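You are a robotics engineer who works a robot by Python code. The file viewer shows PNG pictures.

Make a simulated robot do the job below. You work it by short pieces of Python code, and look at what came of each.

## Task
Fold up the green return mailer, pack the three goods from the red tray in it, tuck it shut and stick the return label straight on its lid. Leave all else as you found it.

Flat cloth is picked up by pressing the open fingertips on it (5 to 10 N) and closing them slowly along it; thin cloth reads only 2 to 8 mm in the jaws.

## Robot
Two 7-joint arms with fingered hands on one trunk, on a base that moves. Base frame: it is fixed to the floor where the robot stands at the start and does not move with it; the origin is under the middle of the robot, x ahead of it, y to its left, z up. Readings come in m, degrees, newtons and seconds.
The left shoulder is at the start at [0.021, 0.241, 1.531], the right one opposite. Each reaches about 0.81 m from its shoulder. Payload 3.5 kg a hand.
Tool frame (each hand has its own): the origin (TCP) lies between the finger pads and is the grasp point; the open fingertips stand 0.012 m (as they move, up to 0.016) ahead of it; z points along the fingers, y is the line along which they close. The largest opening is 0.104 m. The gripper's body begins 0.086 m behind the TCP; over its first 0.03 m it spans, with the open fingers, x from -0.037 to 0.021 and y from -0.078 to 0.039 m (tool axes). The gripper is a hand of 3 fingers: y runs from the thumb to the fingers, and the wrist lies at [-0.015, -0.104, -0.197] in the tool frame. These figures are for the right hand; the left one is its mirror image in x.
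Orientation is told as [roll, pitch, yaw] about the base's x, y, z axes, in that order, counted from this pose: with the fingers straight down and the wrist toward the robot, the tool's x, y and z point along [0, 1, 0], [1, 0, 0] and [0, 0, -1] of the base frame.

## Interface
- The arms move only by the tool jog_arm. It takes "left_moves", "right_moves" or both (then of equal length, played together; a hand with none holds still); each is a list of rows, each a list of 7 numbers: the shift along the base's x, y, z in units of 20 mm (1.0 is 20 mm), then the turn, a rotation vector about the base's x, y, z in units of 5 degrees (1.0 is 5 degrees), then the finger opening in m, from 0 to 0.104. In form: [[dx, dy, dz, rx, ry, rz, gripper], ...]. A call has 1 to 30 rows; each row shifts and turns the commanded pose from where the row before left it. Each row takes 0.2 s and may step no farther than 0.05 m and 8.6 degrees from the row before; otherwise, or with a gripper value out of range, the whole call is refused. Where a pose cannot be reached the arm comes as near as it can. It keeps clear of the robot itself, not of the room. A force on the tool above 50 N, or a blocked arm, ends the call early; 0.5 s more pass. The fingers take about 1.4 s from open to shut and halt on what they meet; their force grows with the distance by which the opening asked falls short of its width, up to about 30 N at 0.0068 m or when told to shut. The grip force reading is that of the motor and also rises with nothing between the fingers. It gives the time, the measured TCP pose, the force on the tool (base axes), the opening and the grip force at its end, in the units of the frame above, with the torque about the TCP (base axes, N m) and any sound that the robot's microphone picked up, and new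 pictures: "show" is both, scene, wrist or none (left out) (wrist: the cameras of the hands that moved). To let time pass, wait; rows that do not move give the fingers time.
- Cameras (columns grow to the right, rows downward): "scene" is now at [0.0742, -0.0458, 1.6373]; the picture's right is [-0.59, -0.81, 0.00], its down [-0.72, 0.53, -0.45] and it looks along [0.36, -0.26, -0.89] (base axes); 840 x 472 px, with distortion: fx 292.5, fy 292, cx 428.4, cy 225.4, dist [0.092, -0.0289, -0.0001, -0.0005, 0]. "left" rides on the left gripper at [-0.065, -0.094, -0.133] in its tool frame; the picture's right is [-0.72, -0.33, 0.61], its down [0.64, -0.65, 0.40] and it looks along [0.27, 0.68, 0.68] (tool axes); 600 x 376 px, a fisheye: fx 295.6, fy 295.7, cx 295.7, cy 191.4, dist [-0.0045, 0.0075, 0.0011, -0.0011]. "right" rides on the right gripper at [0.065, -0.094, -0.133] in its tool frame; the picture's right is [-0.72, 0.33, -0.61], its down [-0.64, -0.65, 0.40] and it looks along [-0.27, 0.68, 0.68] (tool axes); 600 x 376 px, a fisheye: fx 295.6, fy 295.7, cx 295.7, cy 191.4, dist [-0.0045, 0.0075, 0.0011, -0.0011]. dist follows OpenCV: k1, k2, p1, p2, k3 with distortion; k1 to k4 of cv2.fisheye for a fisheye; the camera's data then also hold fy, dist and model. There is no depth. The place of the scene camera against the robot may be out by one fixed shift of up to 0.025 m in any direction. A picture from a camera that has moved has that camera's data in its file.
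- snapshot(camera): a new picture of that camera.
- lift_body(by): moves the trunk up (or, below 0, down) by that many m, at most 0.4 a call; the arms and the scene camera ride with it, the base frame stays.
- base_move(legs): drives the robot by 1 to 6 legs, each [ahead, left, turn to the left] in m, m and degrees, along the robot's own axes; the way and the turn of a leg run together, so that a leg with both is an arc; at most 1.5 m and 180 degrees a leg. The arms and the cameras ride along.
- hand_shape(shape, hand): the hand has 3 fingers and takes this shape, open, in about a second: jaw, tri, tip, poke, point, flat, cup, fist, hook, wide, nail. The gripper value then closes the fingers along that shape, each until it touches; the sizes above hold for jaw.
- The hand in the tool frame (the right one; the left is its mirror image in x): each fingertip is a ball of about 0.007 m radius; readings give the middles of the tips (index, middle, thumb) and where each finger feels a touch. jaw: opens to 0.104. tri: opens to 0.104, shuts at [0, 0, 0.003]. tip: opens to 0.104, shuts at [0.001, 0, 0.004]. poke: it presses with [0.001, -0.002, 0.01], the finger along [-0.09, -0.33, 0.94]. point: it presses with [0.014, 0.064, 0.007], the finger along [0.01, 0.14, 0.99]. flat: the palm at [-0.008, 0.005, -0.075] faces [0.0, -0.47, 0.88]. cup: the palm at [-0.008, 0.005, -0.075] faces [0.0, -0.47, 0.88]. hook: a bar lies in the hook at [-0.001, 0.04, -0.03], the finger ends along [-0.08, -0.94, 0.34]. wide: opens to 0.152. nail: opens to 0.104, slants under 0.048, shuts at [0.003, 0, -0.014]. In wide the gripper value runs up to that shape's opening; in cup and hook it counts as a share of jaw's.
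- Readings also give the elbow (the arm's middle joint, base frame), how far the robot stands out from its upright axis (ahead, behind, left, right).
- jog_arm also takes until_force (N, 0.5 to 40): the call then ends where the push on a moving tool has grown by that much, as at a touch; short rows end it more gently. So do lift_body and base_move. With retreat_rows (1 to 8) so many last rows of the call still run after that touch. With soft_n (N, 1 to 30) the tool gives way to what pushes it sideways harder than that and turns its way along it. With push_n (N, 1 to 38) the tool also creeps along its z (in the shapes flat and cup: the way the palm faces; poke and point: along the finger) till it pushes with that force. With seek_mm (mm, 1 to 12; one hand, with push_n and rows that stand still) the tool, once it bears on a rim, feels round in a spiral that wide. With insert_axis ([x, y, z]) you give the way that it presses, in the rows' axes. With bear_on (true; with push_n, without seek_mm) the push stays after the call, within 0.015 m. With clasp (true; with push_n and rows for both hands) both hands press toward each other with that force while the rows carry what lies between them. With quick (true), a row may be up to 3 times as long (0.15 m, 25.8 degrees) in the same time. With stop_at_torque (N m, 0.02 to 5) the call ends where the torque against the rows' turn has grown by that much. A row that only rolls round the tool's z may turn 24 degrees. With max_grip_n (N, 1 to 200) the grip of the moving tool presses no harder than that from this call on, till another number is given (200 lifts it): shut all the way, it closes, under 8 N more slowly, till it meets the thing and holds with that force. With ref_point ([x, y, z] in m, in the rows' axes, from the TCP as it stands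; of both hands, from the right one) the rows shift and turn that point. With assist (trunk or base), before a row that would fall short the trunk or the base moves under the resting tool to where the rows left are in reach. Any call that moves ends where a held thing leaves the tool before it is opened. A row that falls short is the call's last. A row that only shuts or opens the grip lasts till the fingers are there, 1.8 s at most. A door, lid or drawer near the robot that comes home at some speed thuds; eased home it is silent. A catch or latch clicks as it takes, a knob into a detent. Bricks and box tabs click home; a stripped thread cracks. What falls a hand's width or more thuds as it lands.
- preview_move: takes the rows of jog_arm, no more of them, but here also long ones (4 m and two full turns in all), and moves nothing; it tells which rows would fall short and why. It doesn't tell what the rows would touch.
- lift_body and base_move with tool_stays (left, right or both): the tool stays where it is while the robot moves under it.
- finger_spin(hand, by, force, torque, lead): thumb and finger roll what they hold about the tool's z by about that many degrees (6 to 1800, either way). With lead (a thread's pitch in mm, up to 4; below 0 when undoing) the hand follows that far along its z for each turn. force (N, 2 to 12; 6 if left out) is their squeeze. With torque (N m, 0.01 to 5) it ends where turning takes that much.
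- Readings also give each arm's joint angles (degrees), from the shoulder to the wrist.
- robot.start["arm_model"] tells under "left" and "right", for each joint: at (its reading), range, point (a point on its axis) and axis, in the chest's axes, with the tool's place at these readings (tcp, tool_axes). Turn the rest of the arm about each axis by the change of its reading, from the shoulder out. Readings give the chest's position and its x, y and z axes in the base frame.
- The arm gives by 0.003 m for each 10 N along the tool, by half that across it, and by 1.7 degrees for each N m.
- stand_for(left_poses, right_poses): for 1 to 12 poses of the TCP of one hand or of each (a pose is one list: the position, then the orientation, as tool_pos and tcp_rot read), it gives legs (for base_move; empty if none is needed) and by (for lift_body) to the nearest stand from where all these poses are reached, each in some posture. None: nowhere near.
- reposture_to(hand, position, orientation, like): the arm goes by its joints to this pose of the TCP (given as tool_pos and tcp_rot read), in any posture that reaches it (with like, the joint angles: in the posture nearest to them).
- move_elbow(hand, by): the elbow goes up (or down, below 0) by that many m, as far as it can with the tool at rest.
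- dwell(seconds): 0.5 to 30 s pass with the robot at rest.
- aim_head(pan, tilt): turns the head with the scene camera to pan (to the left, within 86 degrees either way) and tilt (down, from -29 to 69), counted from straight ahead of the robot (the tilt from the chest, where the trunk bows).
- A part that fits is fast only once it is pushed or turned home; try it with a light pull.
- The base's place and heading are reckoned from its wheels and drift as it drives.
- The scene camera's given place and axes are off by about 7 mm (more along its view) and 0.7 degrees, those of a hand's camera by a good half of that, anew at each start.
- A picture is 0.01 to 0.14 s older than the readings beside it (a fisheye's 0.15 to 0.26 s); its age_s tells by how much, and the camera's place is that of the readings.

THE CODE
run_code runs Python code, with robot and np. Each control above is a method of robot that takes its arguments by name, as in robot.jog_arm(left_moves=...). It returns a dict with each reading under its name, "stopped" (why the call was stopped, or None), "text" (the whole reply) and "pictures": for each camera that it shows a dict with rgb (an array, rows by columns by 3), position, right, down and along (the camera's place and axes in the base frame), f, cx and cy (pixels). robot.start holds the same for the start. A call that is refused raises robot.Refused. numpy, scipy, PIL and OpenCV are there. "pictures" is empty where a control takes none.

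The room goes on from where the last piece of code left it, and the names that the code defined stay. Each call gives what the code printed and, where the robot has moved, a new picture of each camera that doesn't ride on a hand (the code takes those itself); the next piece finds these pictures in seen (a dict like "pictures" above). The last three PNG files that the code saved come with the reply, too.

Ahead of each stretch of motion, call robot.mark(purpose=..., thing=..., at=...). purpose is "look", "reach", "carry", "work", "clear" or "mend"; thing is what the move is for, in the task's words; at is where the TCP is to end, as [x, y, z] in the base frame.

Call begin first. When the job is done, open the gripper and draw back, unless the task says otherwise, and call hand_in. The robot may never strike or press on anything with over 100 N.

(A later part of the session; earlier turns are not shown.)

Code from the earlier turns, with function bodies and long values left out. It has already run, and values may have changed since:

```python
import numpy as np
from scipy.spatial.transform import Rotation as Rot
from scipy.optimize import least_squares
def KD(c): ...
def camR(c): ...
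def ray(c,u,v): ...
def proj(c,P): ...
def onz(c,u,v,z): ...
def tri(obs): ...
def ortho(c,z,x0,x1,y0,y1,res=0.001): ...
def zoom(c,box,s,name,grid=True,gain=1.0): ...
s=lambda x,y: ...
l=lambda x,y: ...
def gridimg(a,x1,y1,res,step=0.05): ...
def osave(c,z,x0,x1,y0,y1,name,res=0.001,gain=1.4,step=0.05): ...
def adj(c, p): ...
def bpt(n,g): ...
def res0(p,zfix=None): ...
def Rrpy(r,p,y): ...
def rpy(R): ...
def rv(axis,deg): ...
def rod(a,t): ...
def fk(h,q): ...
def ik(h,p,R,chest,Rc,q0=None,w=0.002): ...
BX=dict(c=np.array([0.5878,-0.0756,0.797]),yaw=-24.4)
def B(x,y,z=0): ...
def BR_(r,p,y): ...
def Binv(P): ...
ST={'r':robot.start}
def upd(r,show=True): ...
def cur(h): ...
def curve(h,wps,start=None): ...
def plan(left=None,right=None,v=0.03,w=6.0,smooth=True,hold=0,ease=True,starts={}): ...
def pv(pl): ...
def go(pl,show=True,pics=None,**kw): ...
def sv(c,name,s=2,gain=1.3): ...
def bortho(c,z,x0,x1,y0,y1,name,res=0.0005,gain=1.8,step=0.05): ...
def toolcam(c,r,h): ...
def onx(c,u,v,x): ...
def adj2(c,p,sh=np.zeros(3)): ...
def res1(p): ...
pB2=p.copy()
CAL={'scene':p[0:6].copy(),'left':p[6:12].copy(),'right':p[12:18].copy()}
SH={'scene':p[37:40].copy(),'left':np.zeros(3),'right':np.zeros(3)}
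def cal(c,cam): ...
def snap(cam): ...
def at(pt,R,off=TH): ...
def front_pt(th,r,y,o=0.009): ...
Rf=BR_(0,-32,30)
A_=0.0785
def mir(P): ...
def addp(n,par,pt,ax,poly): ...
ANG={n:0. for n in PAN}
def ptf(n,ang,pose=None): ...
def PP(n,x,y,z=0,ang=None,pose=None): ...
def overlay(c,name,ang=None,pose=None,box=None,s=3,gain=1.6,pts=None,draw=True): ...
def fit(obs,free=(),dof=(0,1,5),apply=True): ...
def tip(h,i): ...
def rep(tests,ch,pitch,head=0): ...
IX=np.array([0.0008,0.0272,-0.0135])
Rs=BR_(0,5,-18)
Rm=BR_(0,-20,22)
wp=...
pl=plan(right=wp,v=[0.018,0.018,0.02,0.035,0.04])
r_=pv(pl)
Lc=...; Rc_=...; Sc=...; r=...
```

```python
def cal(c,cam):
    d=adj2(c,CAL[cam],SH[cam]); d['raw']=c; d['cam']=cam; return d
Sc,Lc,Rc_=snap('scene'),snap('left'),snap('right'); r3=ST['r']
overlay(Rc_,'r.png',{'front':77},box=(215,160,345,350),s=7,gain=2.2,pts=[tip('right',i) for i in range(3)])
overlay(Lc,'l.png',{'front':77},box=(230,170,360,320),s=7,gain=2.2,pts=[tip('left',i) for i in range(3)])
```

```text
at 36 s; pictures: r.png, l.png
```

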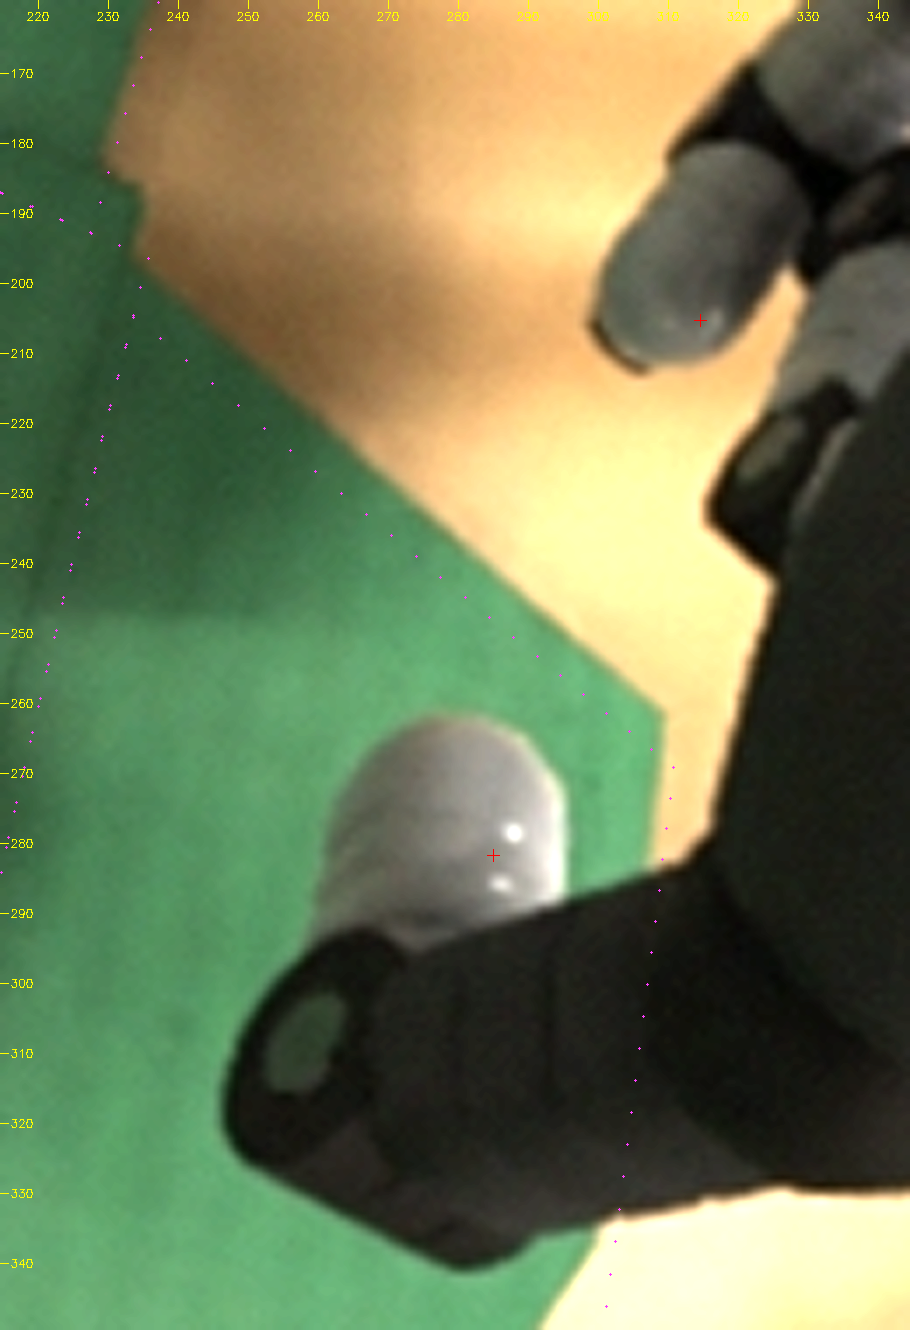

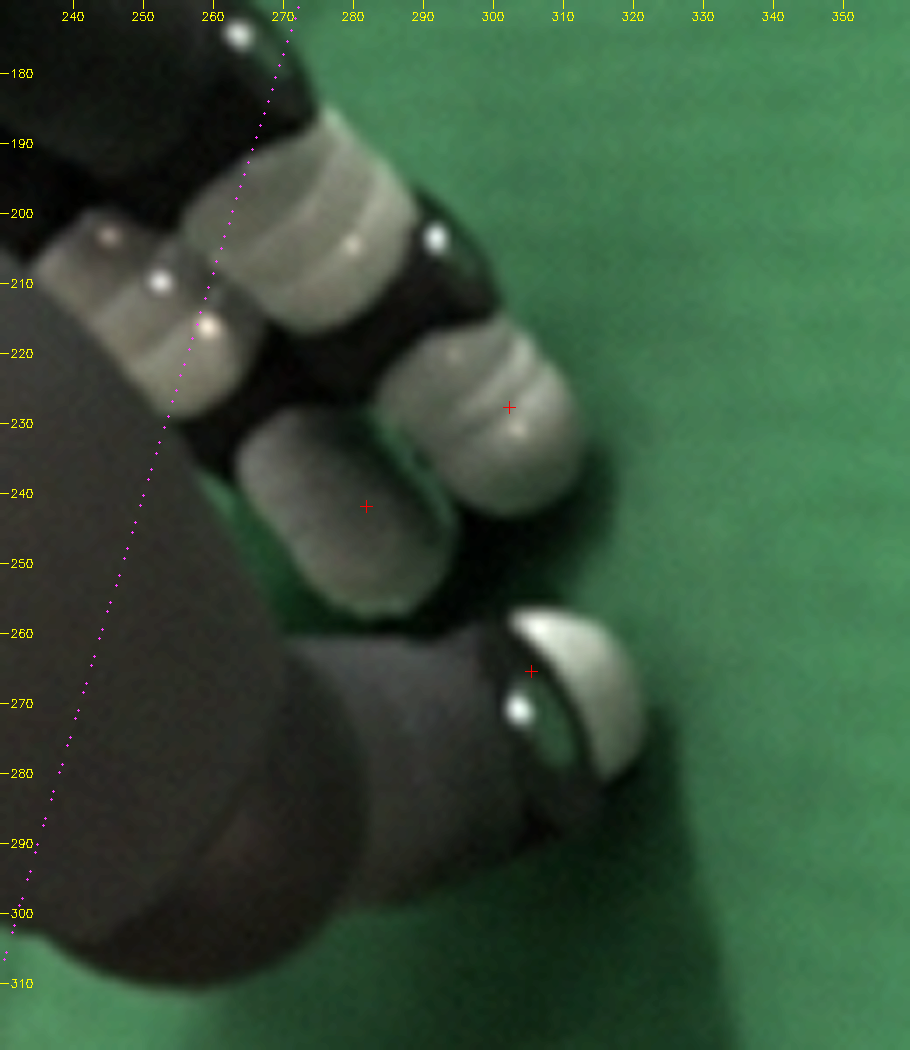

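```python
def tipw(r,h,i): return np.array(r[h+'_tool_pos'])+Rrpy(*r[h+'_tcp_rot'])@np.array(r[h+'_fingertips'][i])
fixobs=[('R',Rc_['raw'],tipw(r3,'right',0),(311,200.8)),('R',Rc_['raw'],tipw(r3,'right',2),(279.3,277.5)),('L',Lc['raw'],tipw(r3,'left',0),(301.8,232.2)),('L',Lc['raw'],tipw(r3,'left',1),(283.5,246.8)),('L',Lc['raw'],tipw(r3,'left',2),(307.5,270.5))]
c2r={'S':Sc['raw'],'L':Lc['raw'],'R':Rc_['raw']}
obs2=[('R','ftR',(309.3,261.2)),('S','sbR',(483.5,312.5)),('S','sfR',(475.8,351.5)),('S','ifR',(568.3,405)),('S','ibR',(570.2,326.2)),('S','ftR',(528.2,235.2)),('S','ftL',(397.2,202)),('L','sfR',(420,49.5)),('L','sbR',(334,73.5)),('L','sbL',(255,352.5))]
def res2(p):
    o=list(res1(p[:40])); x,y,t=p[40:43]; z=p[20]
    cs={k:adj2(c2r[k],p[6*i:6*i+6],p[37:40] if k=='S' else np.zeros(3)) for i,k in enumerate('SLR')}
    R2=np.array([[np.cos(t),-np.sin(t)],[np.sin(t),np.cos(t)]])
    for k,n,uv in obs2:
        q=R2@bpt(n,p[22:34])+[x,y]; o+=list((proj(cs[k],[q[0],q[1],z])[0]-uv)/(0.6 if k=='S' else 1.2))
    for k,c,P,uv in fixobs: o+=list((proj(cs[k],P)[0]-uv)/0.7)
    return np.array(o)
so=least_squares(res2,np.r_[pB2,BX['c'][:2],np.radians(BX['yaw'])],x_scale=0.01,loss='soft_l1'); p=so.x
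print(so.cost,len(so.fun)); print(np.round(so.fun[-30:],1))
for i,k in enumerate('SLR'): print(k,p[6*i:6*i+3],np.degrees(p[6*i+3:6*i+6]))
print(p[18:21],p[22:34],p[37:40],p[40:42],np.degrees(p[42]),BX)
pB3=p.copy()
CAL={'scene':p[0:6].copy(),'left':p[6:12].copy(),'right':p[12:18].copy()}; SH['scene']=p[37:40].copy()
BX['c']=np.array([p[40],p[41],0.8033]); BX['yaw']=float(np.degrees(p[42])); ANG['front']=77
Sc,Lc,Rc_=snap('scene'),snap('left'),snap('right')
for u,v in [(309.3,261.2),(233.5,196.5),(235.3,186.3),(270,228.7)]: print(Binv(onz(Rc_,u,v,0.8033)))
print('index',Binv(tip('right',0)),'thumb',Binv(tip('right',2)))
```

```text
45.40366056199892 237
[ 0.9  1.9  0.8 -1.1 -0.7  0.1  0.6  0.8 -1.2 -1.3 -0.9  0.3 -0.6 -0.3
 -0.3 -0.  -0.9 -0.1  0.2 -0.2 -0.9  1.   1.  -0.3  2.7  0.  -0.5 -0.7
 -0.4 -0.3]
S [0.0097 0.0036 0.0269] [-0.1454  0.6419 -0.4507]
L [ 0.0011 -0.0032 -0.0008] [0.4086 0.2284 0.1711]
R [0.0037 0.0032 0.0035] [-0.1647  0.402   0.4543]
[ 0.5852 -0.0811  0.8035] [0.0789 0.1219 0.0411 0.1158 0.0712 0.2809 0.2763 0.1783 0.1547 0.1151
 0.1366 0.192 ] [ 0.0076 -0.0004 -0.0142] [ 0.5918 -0.0859] -22.67321645037748 {'c': array([ 0.5909, -0.0842,  0.8033]), 'yaw': np.float64(-22.55204588745574)}
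[ 0.2778 -0.1773  0.    ]
[ 0.302  -0.1107  0.    ]
[ 0.3095 -0.1101  0.    ]
[ 0.2905 -0.1415  0.    ]
index [ 0.3004 -0.1462  0.0359] thumb [ 0.2483 -0.1294  0.0421]
at 36 s; pictures: none, as the robot has not moved
```

```python
def rel(h,d,R=None,g=None):
    p,R_=cur(h); return (p+rv([0,0,1],BX['yaw'])@np.array(d,float),R_ if R is None else R@R_,g)
robot.mark(purpose='reach',thing='back wall and lid of the mailer',at=rel('right',[0.003,0,-0.03])[0].tolist())
r=go(plan(right=[rel('right',[0.003,0,-0.021]),rel('right',[0.003,0,-0.036])],v=[0.008,0.002],ease=False),until_force=2.5)
print('index',Binv(tip('right',0)),'thumb',Binv(tip('right',2)),r['right_fingertips'])
Rc_=snap('right'); overlay(Rc_,'r.png',box=(215,150,375,330),s=6,gain=2.2,pts=[tip('right',i) for i in range(3)])
Lc=snap('left'); overlay(Lc,'l.png',box=(140,50,280,160),s=7,gain=2.2,pts=[tip('right',i) for i in range(3)])
```

```text
stopped: stopped in row 10 (right hand): the force on the tool changed by as much as was asked; the commanded pose now lies on the row's line, as far along as the tool got | t 39.0
left pos [0.6255, -0.0514, 0.8136] box [0.0178 0.0448 0.0103] rot [0.4, -0.9, -69.4] F [2.1, 2.4, 25.4] T [0.16, 0.12, -0.01] w 0.0191 gf 0.5 q [31.9, 10.3, -46.6, 75.2, 47.7, -56.5, -35.9]
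right pos [0.7951, -0.3175, 0.7964] box [ 0.2768 -0.1354 -0.0069] rot [0.0, 5.0, -40.7] F [0.2, 0.2, 1.6] T [0.0, 0.01, 0.0] w 0.0407 gf 0.1 q [52.7, 2.8, -23.2, 23.5, -9.4, -52.1, 62.3]
  > left_still pressing with: 26
  > left_touch: [[-0.0095, 0.0132, 0.0107], [0.0073, 0.0122, 0.0109], [-0.0012, -0.0154, 0.0114]]
  > right_touch: [[0.0054, 0.0224, -0.0073], -, -]
  > right joints allow a turn about the tool's z of: [0.0, -50.0]
  > stopped in row 10 (right hand): the force on the tool changed by as much as was asked; the commanded pose now lies on the row's line, as far along as the tool got
index [ 0.304  -0.1433  0.0042] thumb [ 0.2519 -0.1265  0.0104] [[0.0008, 0.0272, -0.0135], [-0.0093, -0.0035, -0.0472], [0.0007, -0.0279, -0.0149]]
at 39 s; pictures: scene, r.png, l.png
```

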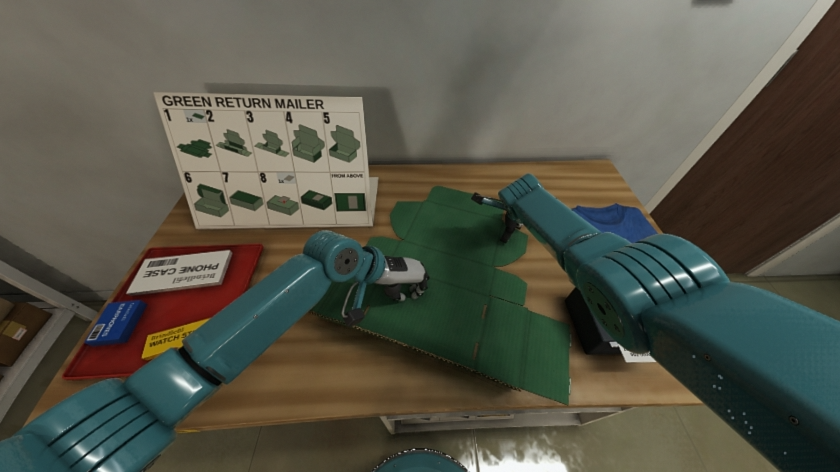

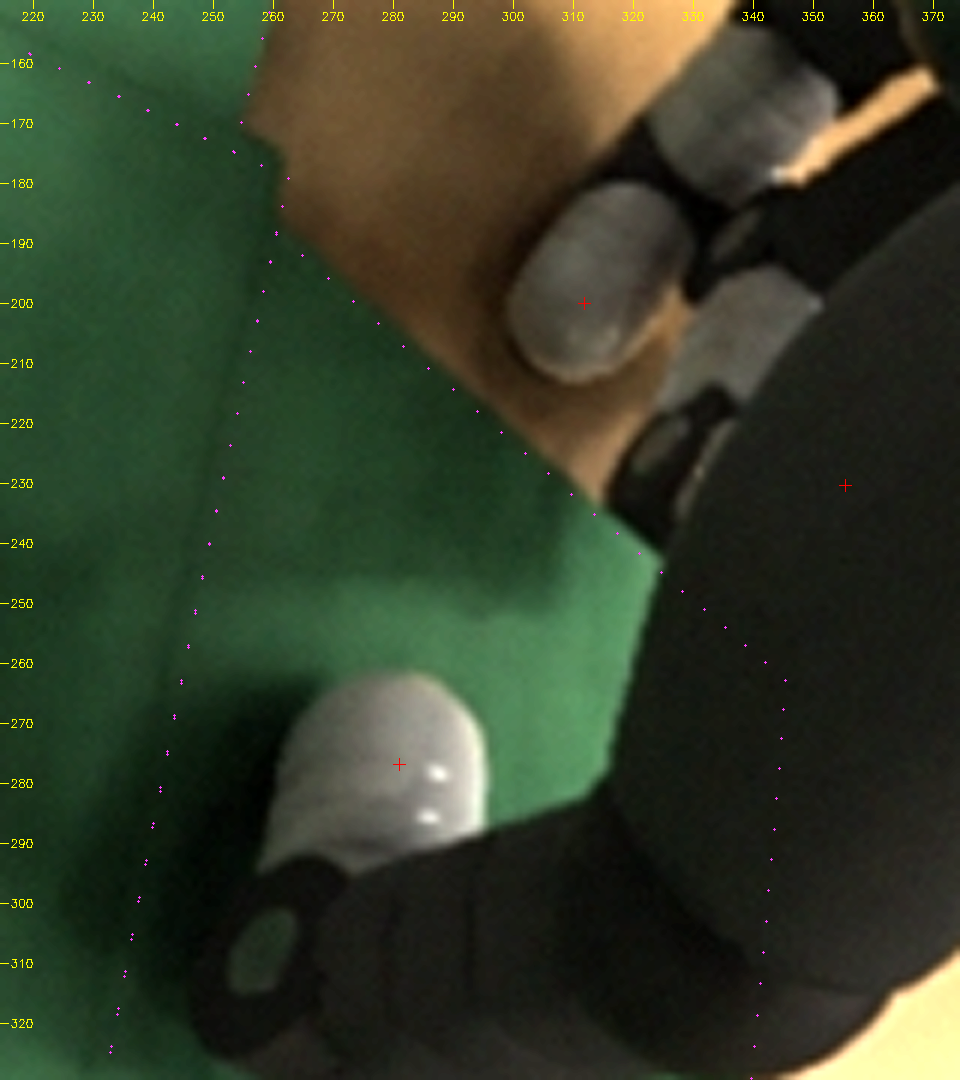

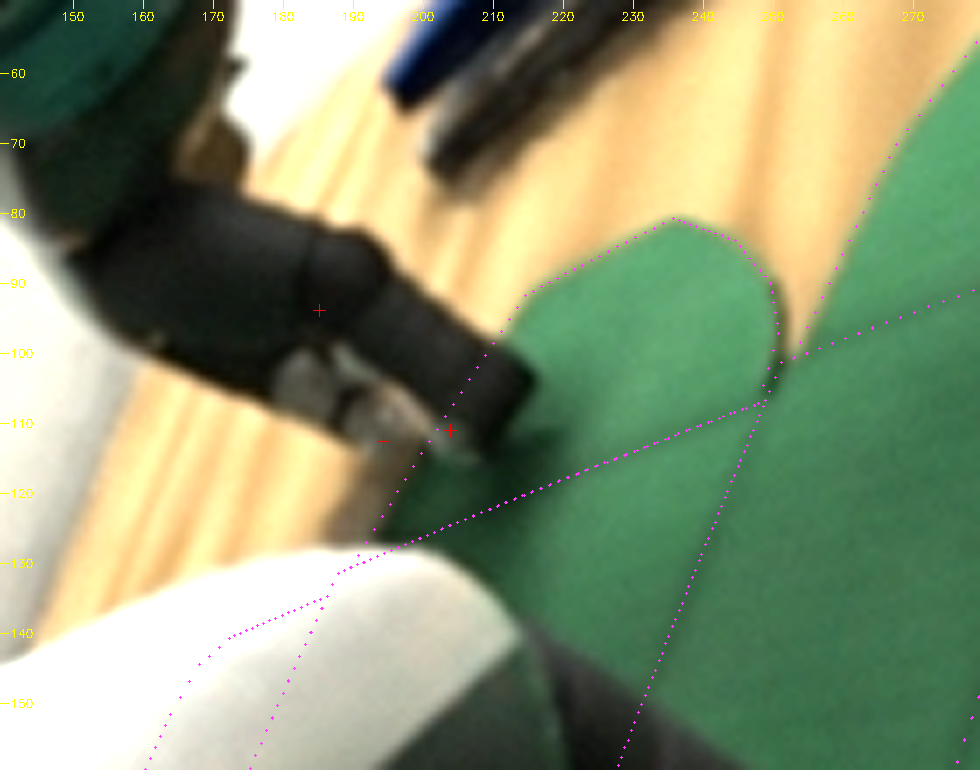

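```python
dv=np.array([-np.cos(np.radians(18)),np.sin(np.radians(18)),0])
robot.mark(purpose='work',thing='back wall and lid of the mailer',at=rel('right',dv*0.013)[0].tolist())
r=go(plan(right=[rel('right',dv*0.013)],v=0.003,ease=False,hold=3),push_n=3)
print('index',Binv(tip('right',0)),'thumb',Binv(tip('right',2)),r['right_fingertips'])
Rc_=snap('right'); overlay(Rc_,'r.png',box=(215,150,375,330),s=6,gain=2.2,pts=[tip('right',i) for i in range(3)])
```

```text
stopped: None | t 41.0
left pos [0.6255, -0.0516, 0.8136] box [0.0178 0.0446 0.0103] rot [0.3, -0.9, -69.4] F [1.3, 3.3, 26.7] T [0.13, 0.11, 0.0] w 0.019 gf 0.5 q [31.9, 10.3, -46.6, 75.3, 47.7, -56.6, -35.8]
right pos [0.7881, -0.3099, 0.7965] box [ 0.2675 -0.131  -0.0068] rot [-0.1, 5.0, -40.6] F [4.9, -3.2, 1.3] T [0.04, 0.03, 0.03] w 0.0425 gf 0.0 q [47.5, 4.1, -23.2, 34.5, -9.7, -57.7, 62.2]
  > left_mean force: [1.15, 3.19, 25.57]
  > left_still pressing with: 26
  > left_touch: [[-0.0094, 0.0129, 0.0113], [0.0078, 0.0136, 0.0115], [-0.002, -0.0161, 0.0106]]
  > right_mean force: [3.88, -2.36, 2.19]
  > right_touch: [[0.0002, 0.0244, -0.0078], -, -]
  > right joints allow a turn about the tool's z of: [10.0, -60.0]
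index [ 0.2964 -0.1389  0.0045] thumb [ 0.2425 -0.1222  0.0105] [[0.0014, 0.0289, -0.0139], [-0.0093, -0.0035, -0.0472], [0.0007, -0.0279, -0.0149]]
at 41 s; pictures: scene, r.png
```

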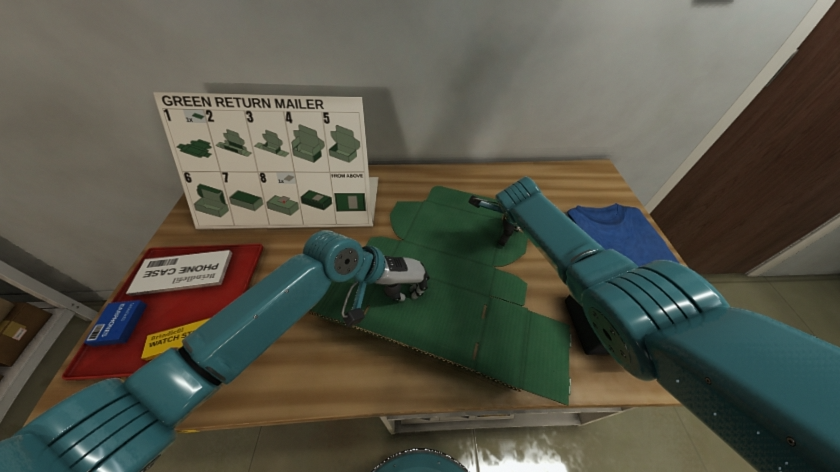

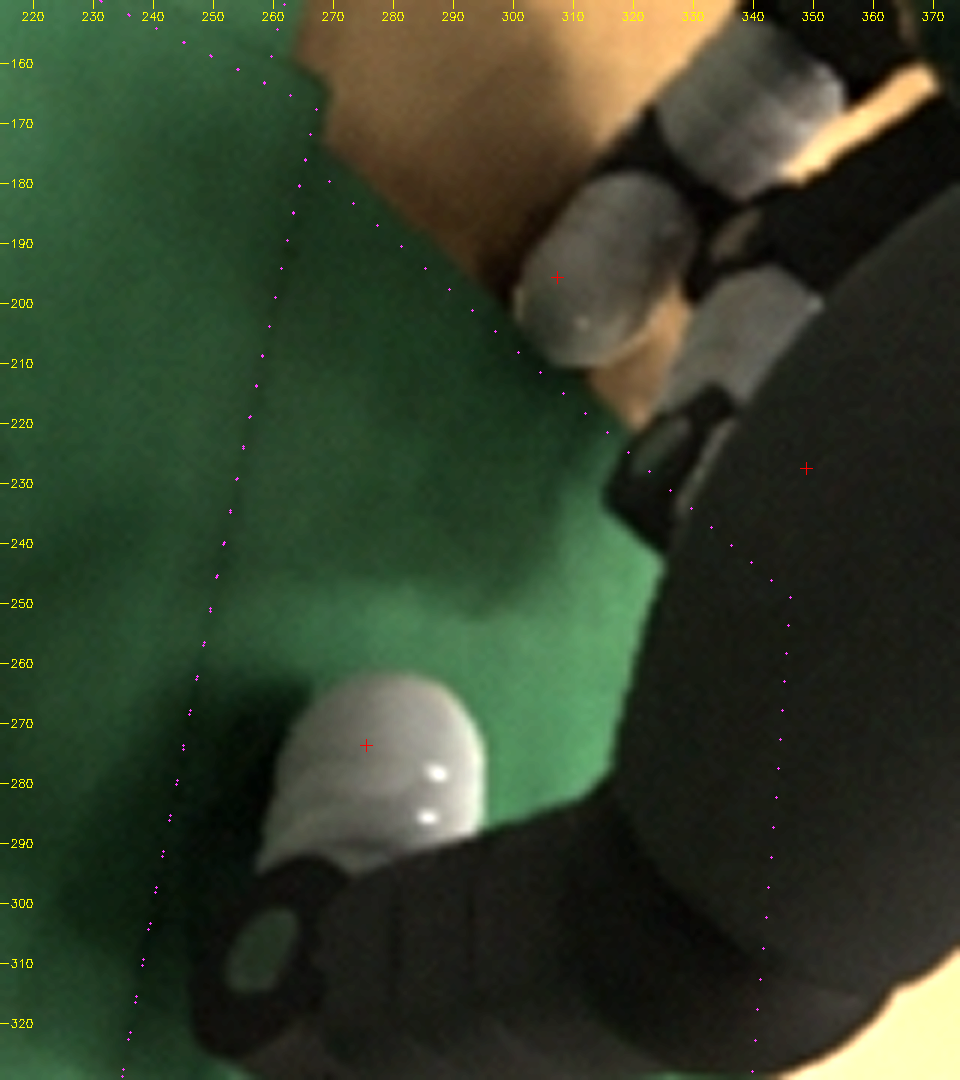

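```python
r=go(plan(right=[rel('right',[-0.001,0.0003,0.014])],v=0.003,ease=False,hold=3))
print('index',Binv(tip('right',0)),'thumb',Binv(tip('right',2)),r['right_fingertips'])
Rc_=snap('right'); overlay(Rc_,'r.png',box=(215,150,375,330),s=6,gain=2.2,pts=[tip('right',i) for i in range(3)])
Lc=snap('left'); overlay(Lc,'l.png',box=(140,30,340,160),s=6,gain=2.0,pts=[tip('right',i) for i in range(3)])
```

```text
stopped: None | t 43.1
left pos [0.625, -0.0517, 0.8135] box [0.0174 0.0443 0.0102] rot [0.3, -0.6, -69.4] F [0.3, 2.7, 26.7] T [0.25, 0.16, 0.01] w 0.019 gf 1.0 q [31.9, 10.4, -46.7, 75.3, 47.7, -56.7, -35.8]
right pos [0.7852, -0.3118, 0.8104] box [ 0.2655 -0.1339  0.0071] rot [-0.1, 5.0, -40.7] F [5.9, -5.9, -0.6] T [0.03, 0.01, -0.01] w 0.041 gf 0.1 q [45.6, 5.4, -22.6, 41.4, -9.0, -62.2, 60.8]
  > left_mean force: [0.06, 3.47, 26.13]
  > left_still pressing with: 26
  > left_touch: [[-0.0087, 0.0129, 0.0102], [0.0076, 0.0131, 0.0108], [-0.0028, -0.0157, 0.0122]]
  > right_mean force: [5.43, -6.14, 0.08]
  > right_touch: [[-0.0032, 0.0235, -0.0076], -, -]
  > right joints allow a turn about the tool's z of: [10.0, -70.0]
index [ 0.2935 -0.1419  0.0184] thumb [ 0.2405 -0.125   0.0244] [[0.0011, 0.028, -0.0138], [-0.0093, -0.0035, -0.0472], [0.0007, -0.0279, -0.0149]]
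at 43 s; pictures: scene, r.png, l.png
```

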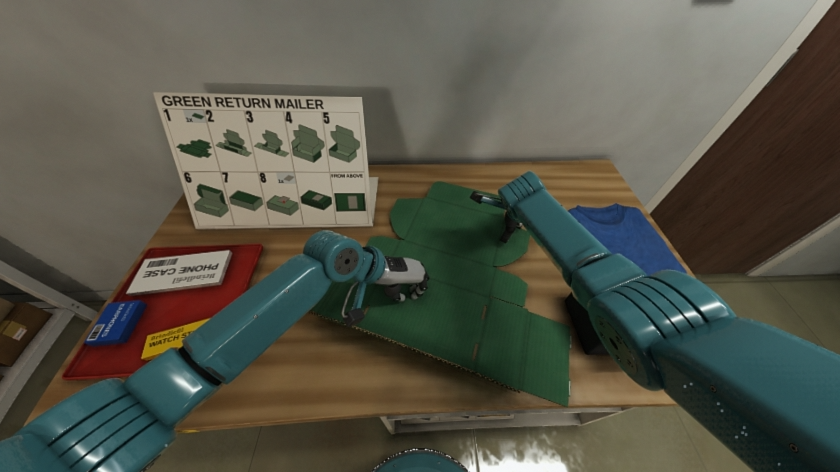

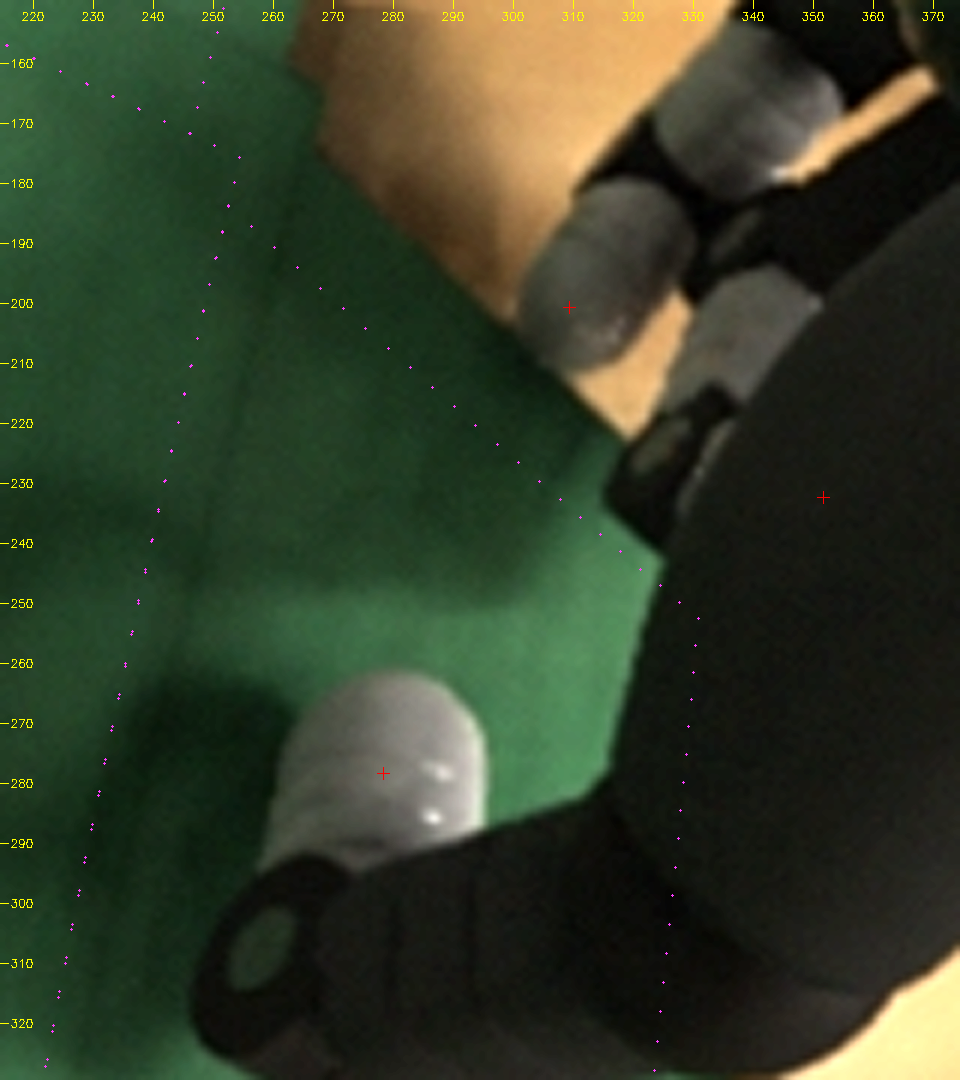

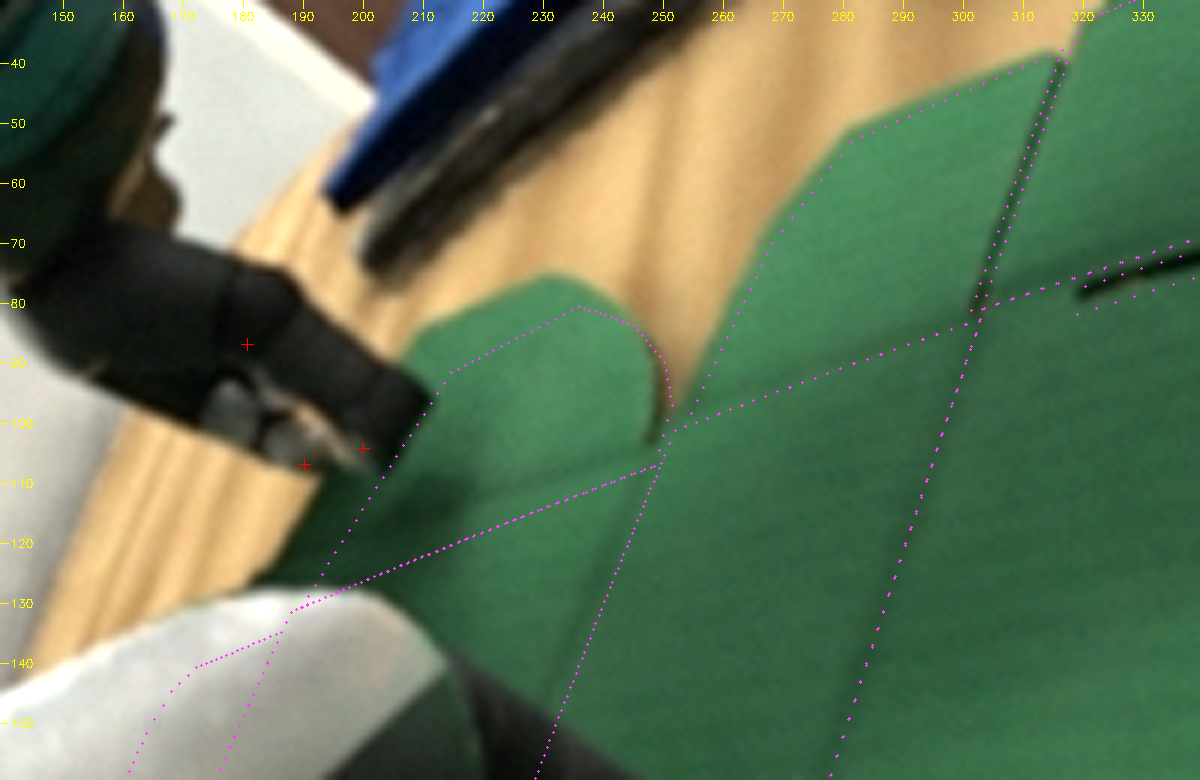

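```python
NT=np.array([0.0,0.0235,-0.008])
def Fb(h):
    r=ST['r']; f=r.get(h+'_mean force',r[h+'_contact_force']); return rv([0,0,1],-BX['yaw'])@np.array(f,float)
def notch():
    p,R=cur('right'); return Binv(p+R@NT)
def pol(q): return np.hypot(q[0]-A_,q[2]),np.degrees(np.arctan2(q[2],q[0]-A_))
def lidstep(dth,dr,dy=0.0,Rd=None,hold=2,v=0.012):
    q=notch(); r0,t0=pol(q); R_=cur('right')[1]; n=max(1,int(round(abs(dth)/3.5))); wp=[]
    for i in range(1,n+1):
        t=np.radians(t0+dth*i/n); rr=r0+dr*i/n
        Ri=R_ if Rd is None else Rot.from_rotvec(Rot.from_matrix(Rd).as_rotvec()*i/n).as_matrix()@R_
        wp.append((at(B(A_+rr*np.cos(t),q[1]+dy*i/n,rr*np.sin(t)),Ri,NT),Ri))
    r=go(plan(right=wp,v=v,ease=False,hold=hold),False)
    q=notch(); r1,t1=pol(q); f=Fb('right'); t=np.radians(t1)
    Fr=f[0]*np.cos(t)+f[2]*np.sin(t); Ft=f[0]*np.sin(t)-f[2]*np.cos(t)
    print('th %.1f r %.4f y %.4f Fr %.1f Ft %.1f Fy %.1f'%(t1,r1,q[1],Fr,Ft,f[1]),r.get('right_touch'),r['right_gripper_width'],r['stopped'])
    return t1,Fr,Ft
print([k for k in ST['r'] if 'mean' in k or 'touch' in k],pol(notch()))
t,Fr,Ft=lidstep(7,0.0016,-0.0005,v=0.008)
Rc_=snap('right'); overlay(Rc_,'r.png',{'back':7,'lid':5},s=2,gain=2.0)
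Lc=snap('left'); overlay(Lc,'l.png',{'back':7,'lid':5},s=2,gain=2.0)
```

```text
['left_mean force', 'left_touch', 'right_mean force', 'right_touch'] (np.float64(0.2103393105403761), np.float64(3.549254758327467))
th 10.5 r 0.2119 y -0.1430 Fr 5.9 Ft 0.9 Fy -3.8 [[-0.0032, 0.0223, -0.0084], None, None] 0.0395 None
at 44 s; pictures: scene, r.png, l.png
```

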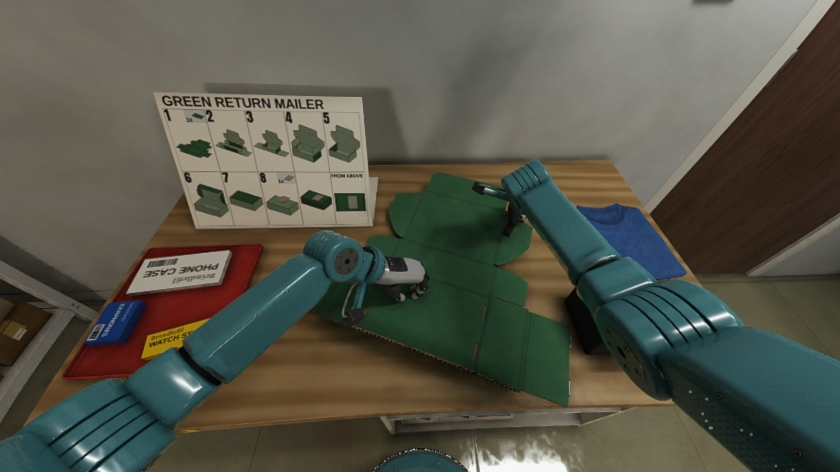

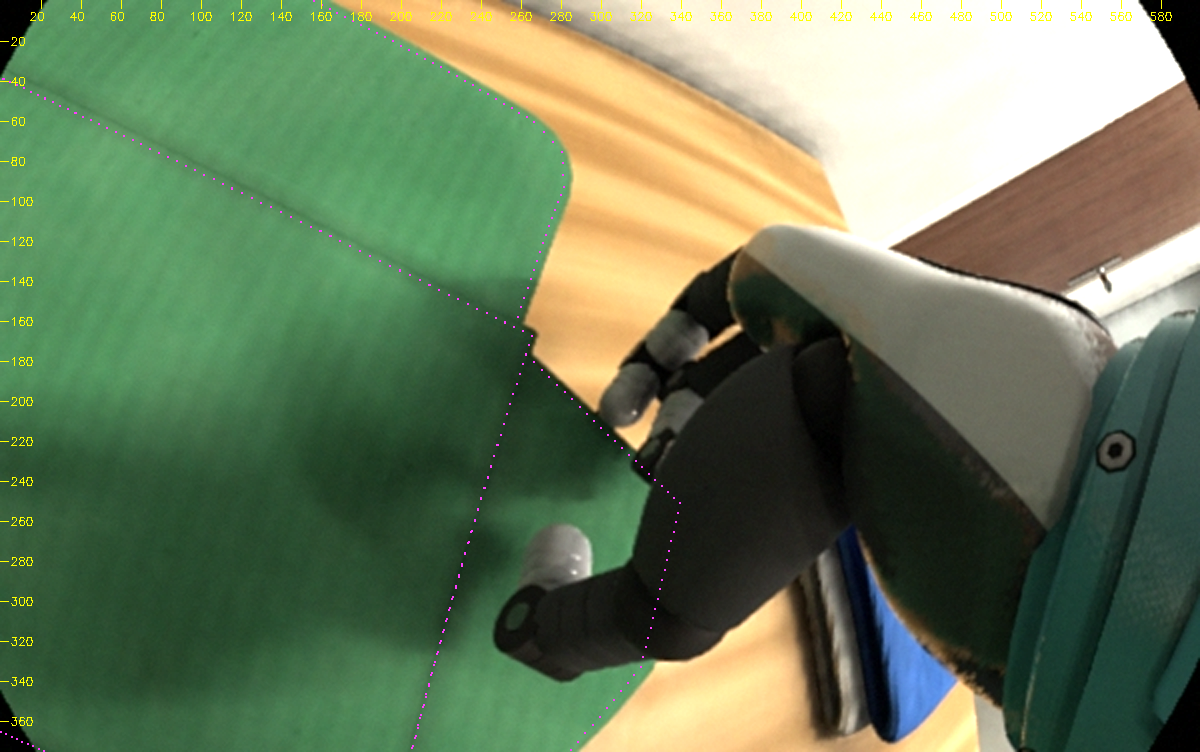

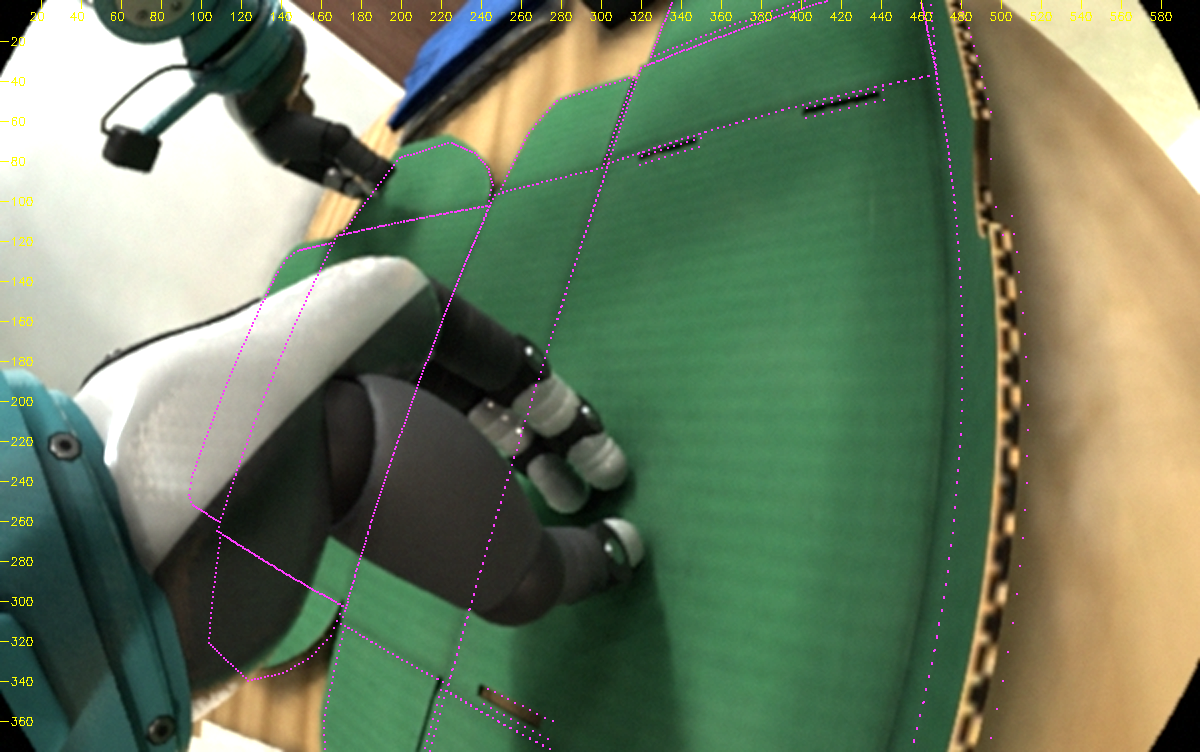

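```python
def short(t): return 0.0245*np.radians(0.5*t)**2
Fy=-3.8
for dth in (10,12,14):
    dr=np.clip((Fr-3.2)*0.0004,-0.0015,0.0015)-(short(t+dth)-short(t)); dy=np.clip((Fy+1)*0.0004,-0.0012,0.0012)
    t,Fr,Ft=lidstep(dth,dr,dy); Fy=Fb('right')[1]
    if ST['r'].get('right_touch') is None or ST['r']['right_touch'][0] is None: break
an={'back':t*0.68,'lid':t*0.5}
Rc_=snap('right'); overlay(Rc_,'r.png',an,s=2,gain=1.7)
Lc=snap('left'); overlay(Lc,'l.png',an,s=2,gain=1.7)
Sc=snap('scene'); overlay(Sc,'a.png',an,box=(300,100,640,440),s=4)
```

```text
th 20.8 r 0.2094 y -0.1401 Fr -0.3 Ft -0.5 Fy 0.2 None 0.0402 None
at 46 s; pictures: scene, r.png, l.png, a.png
```

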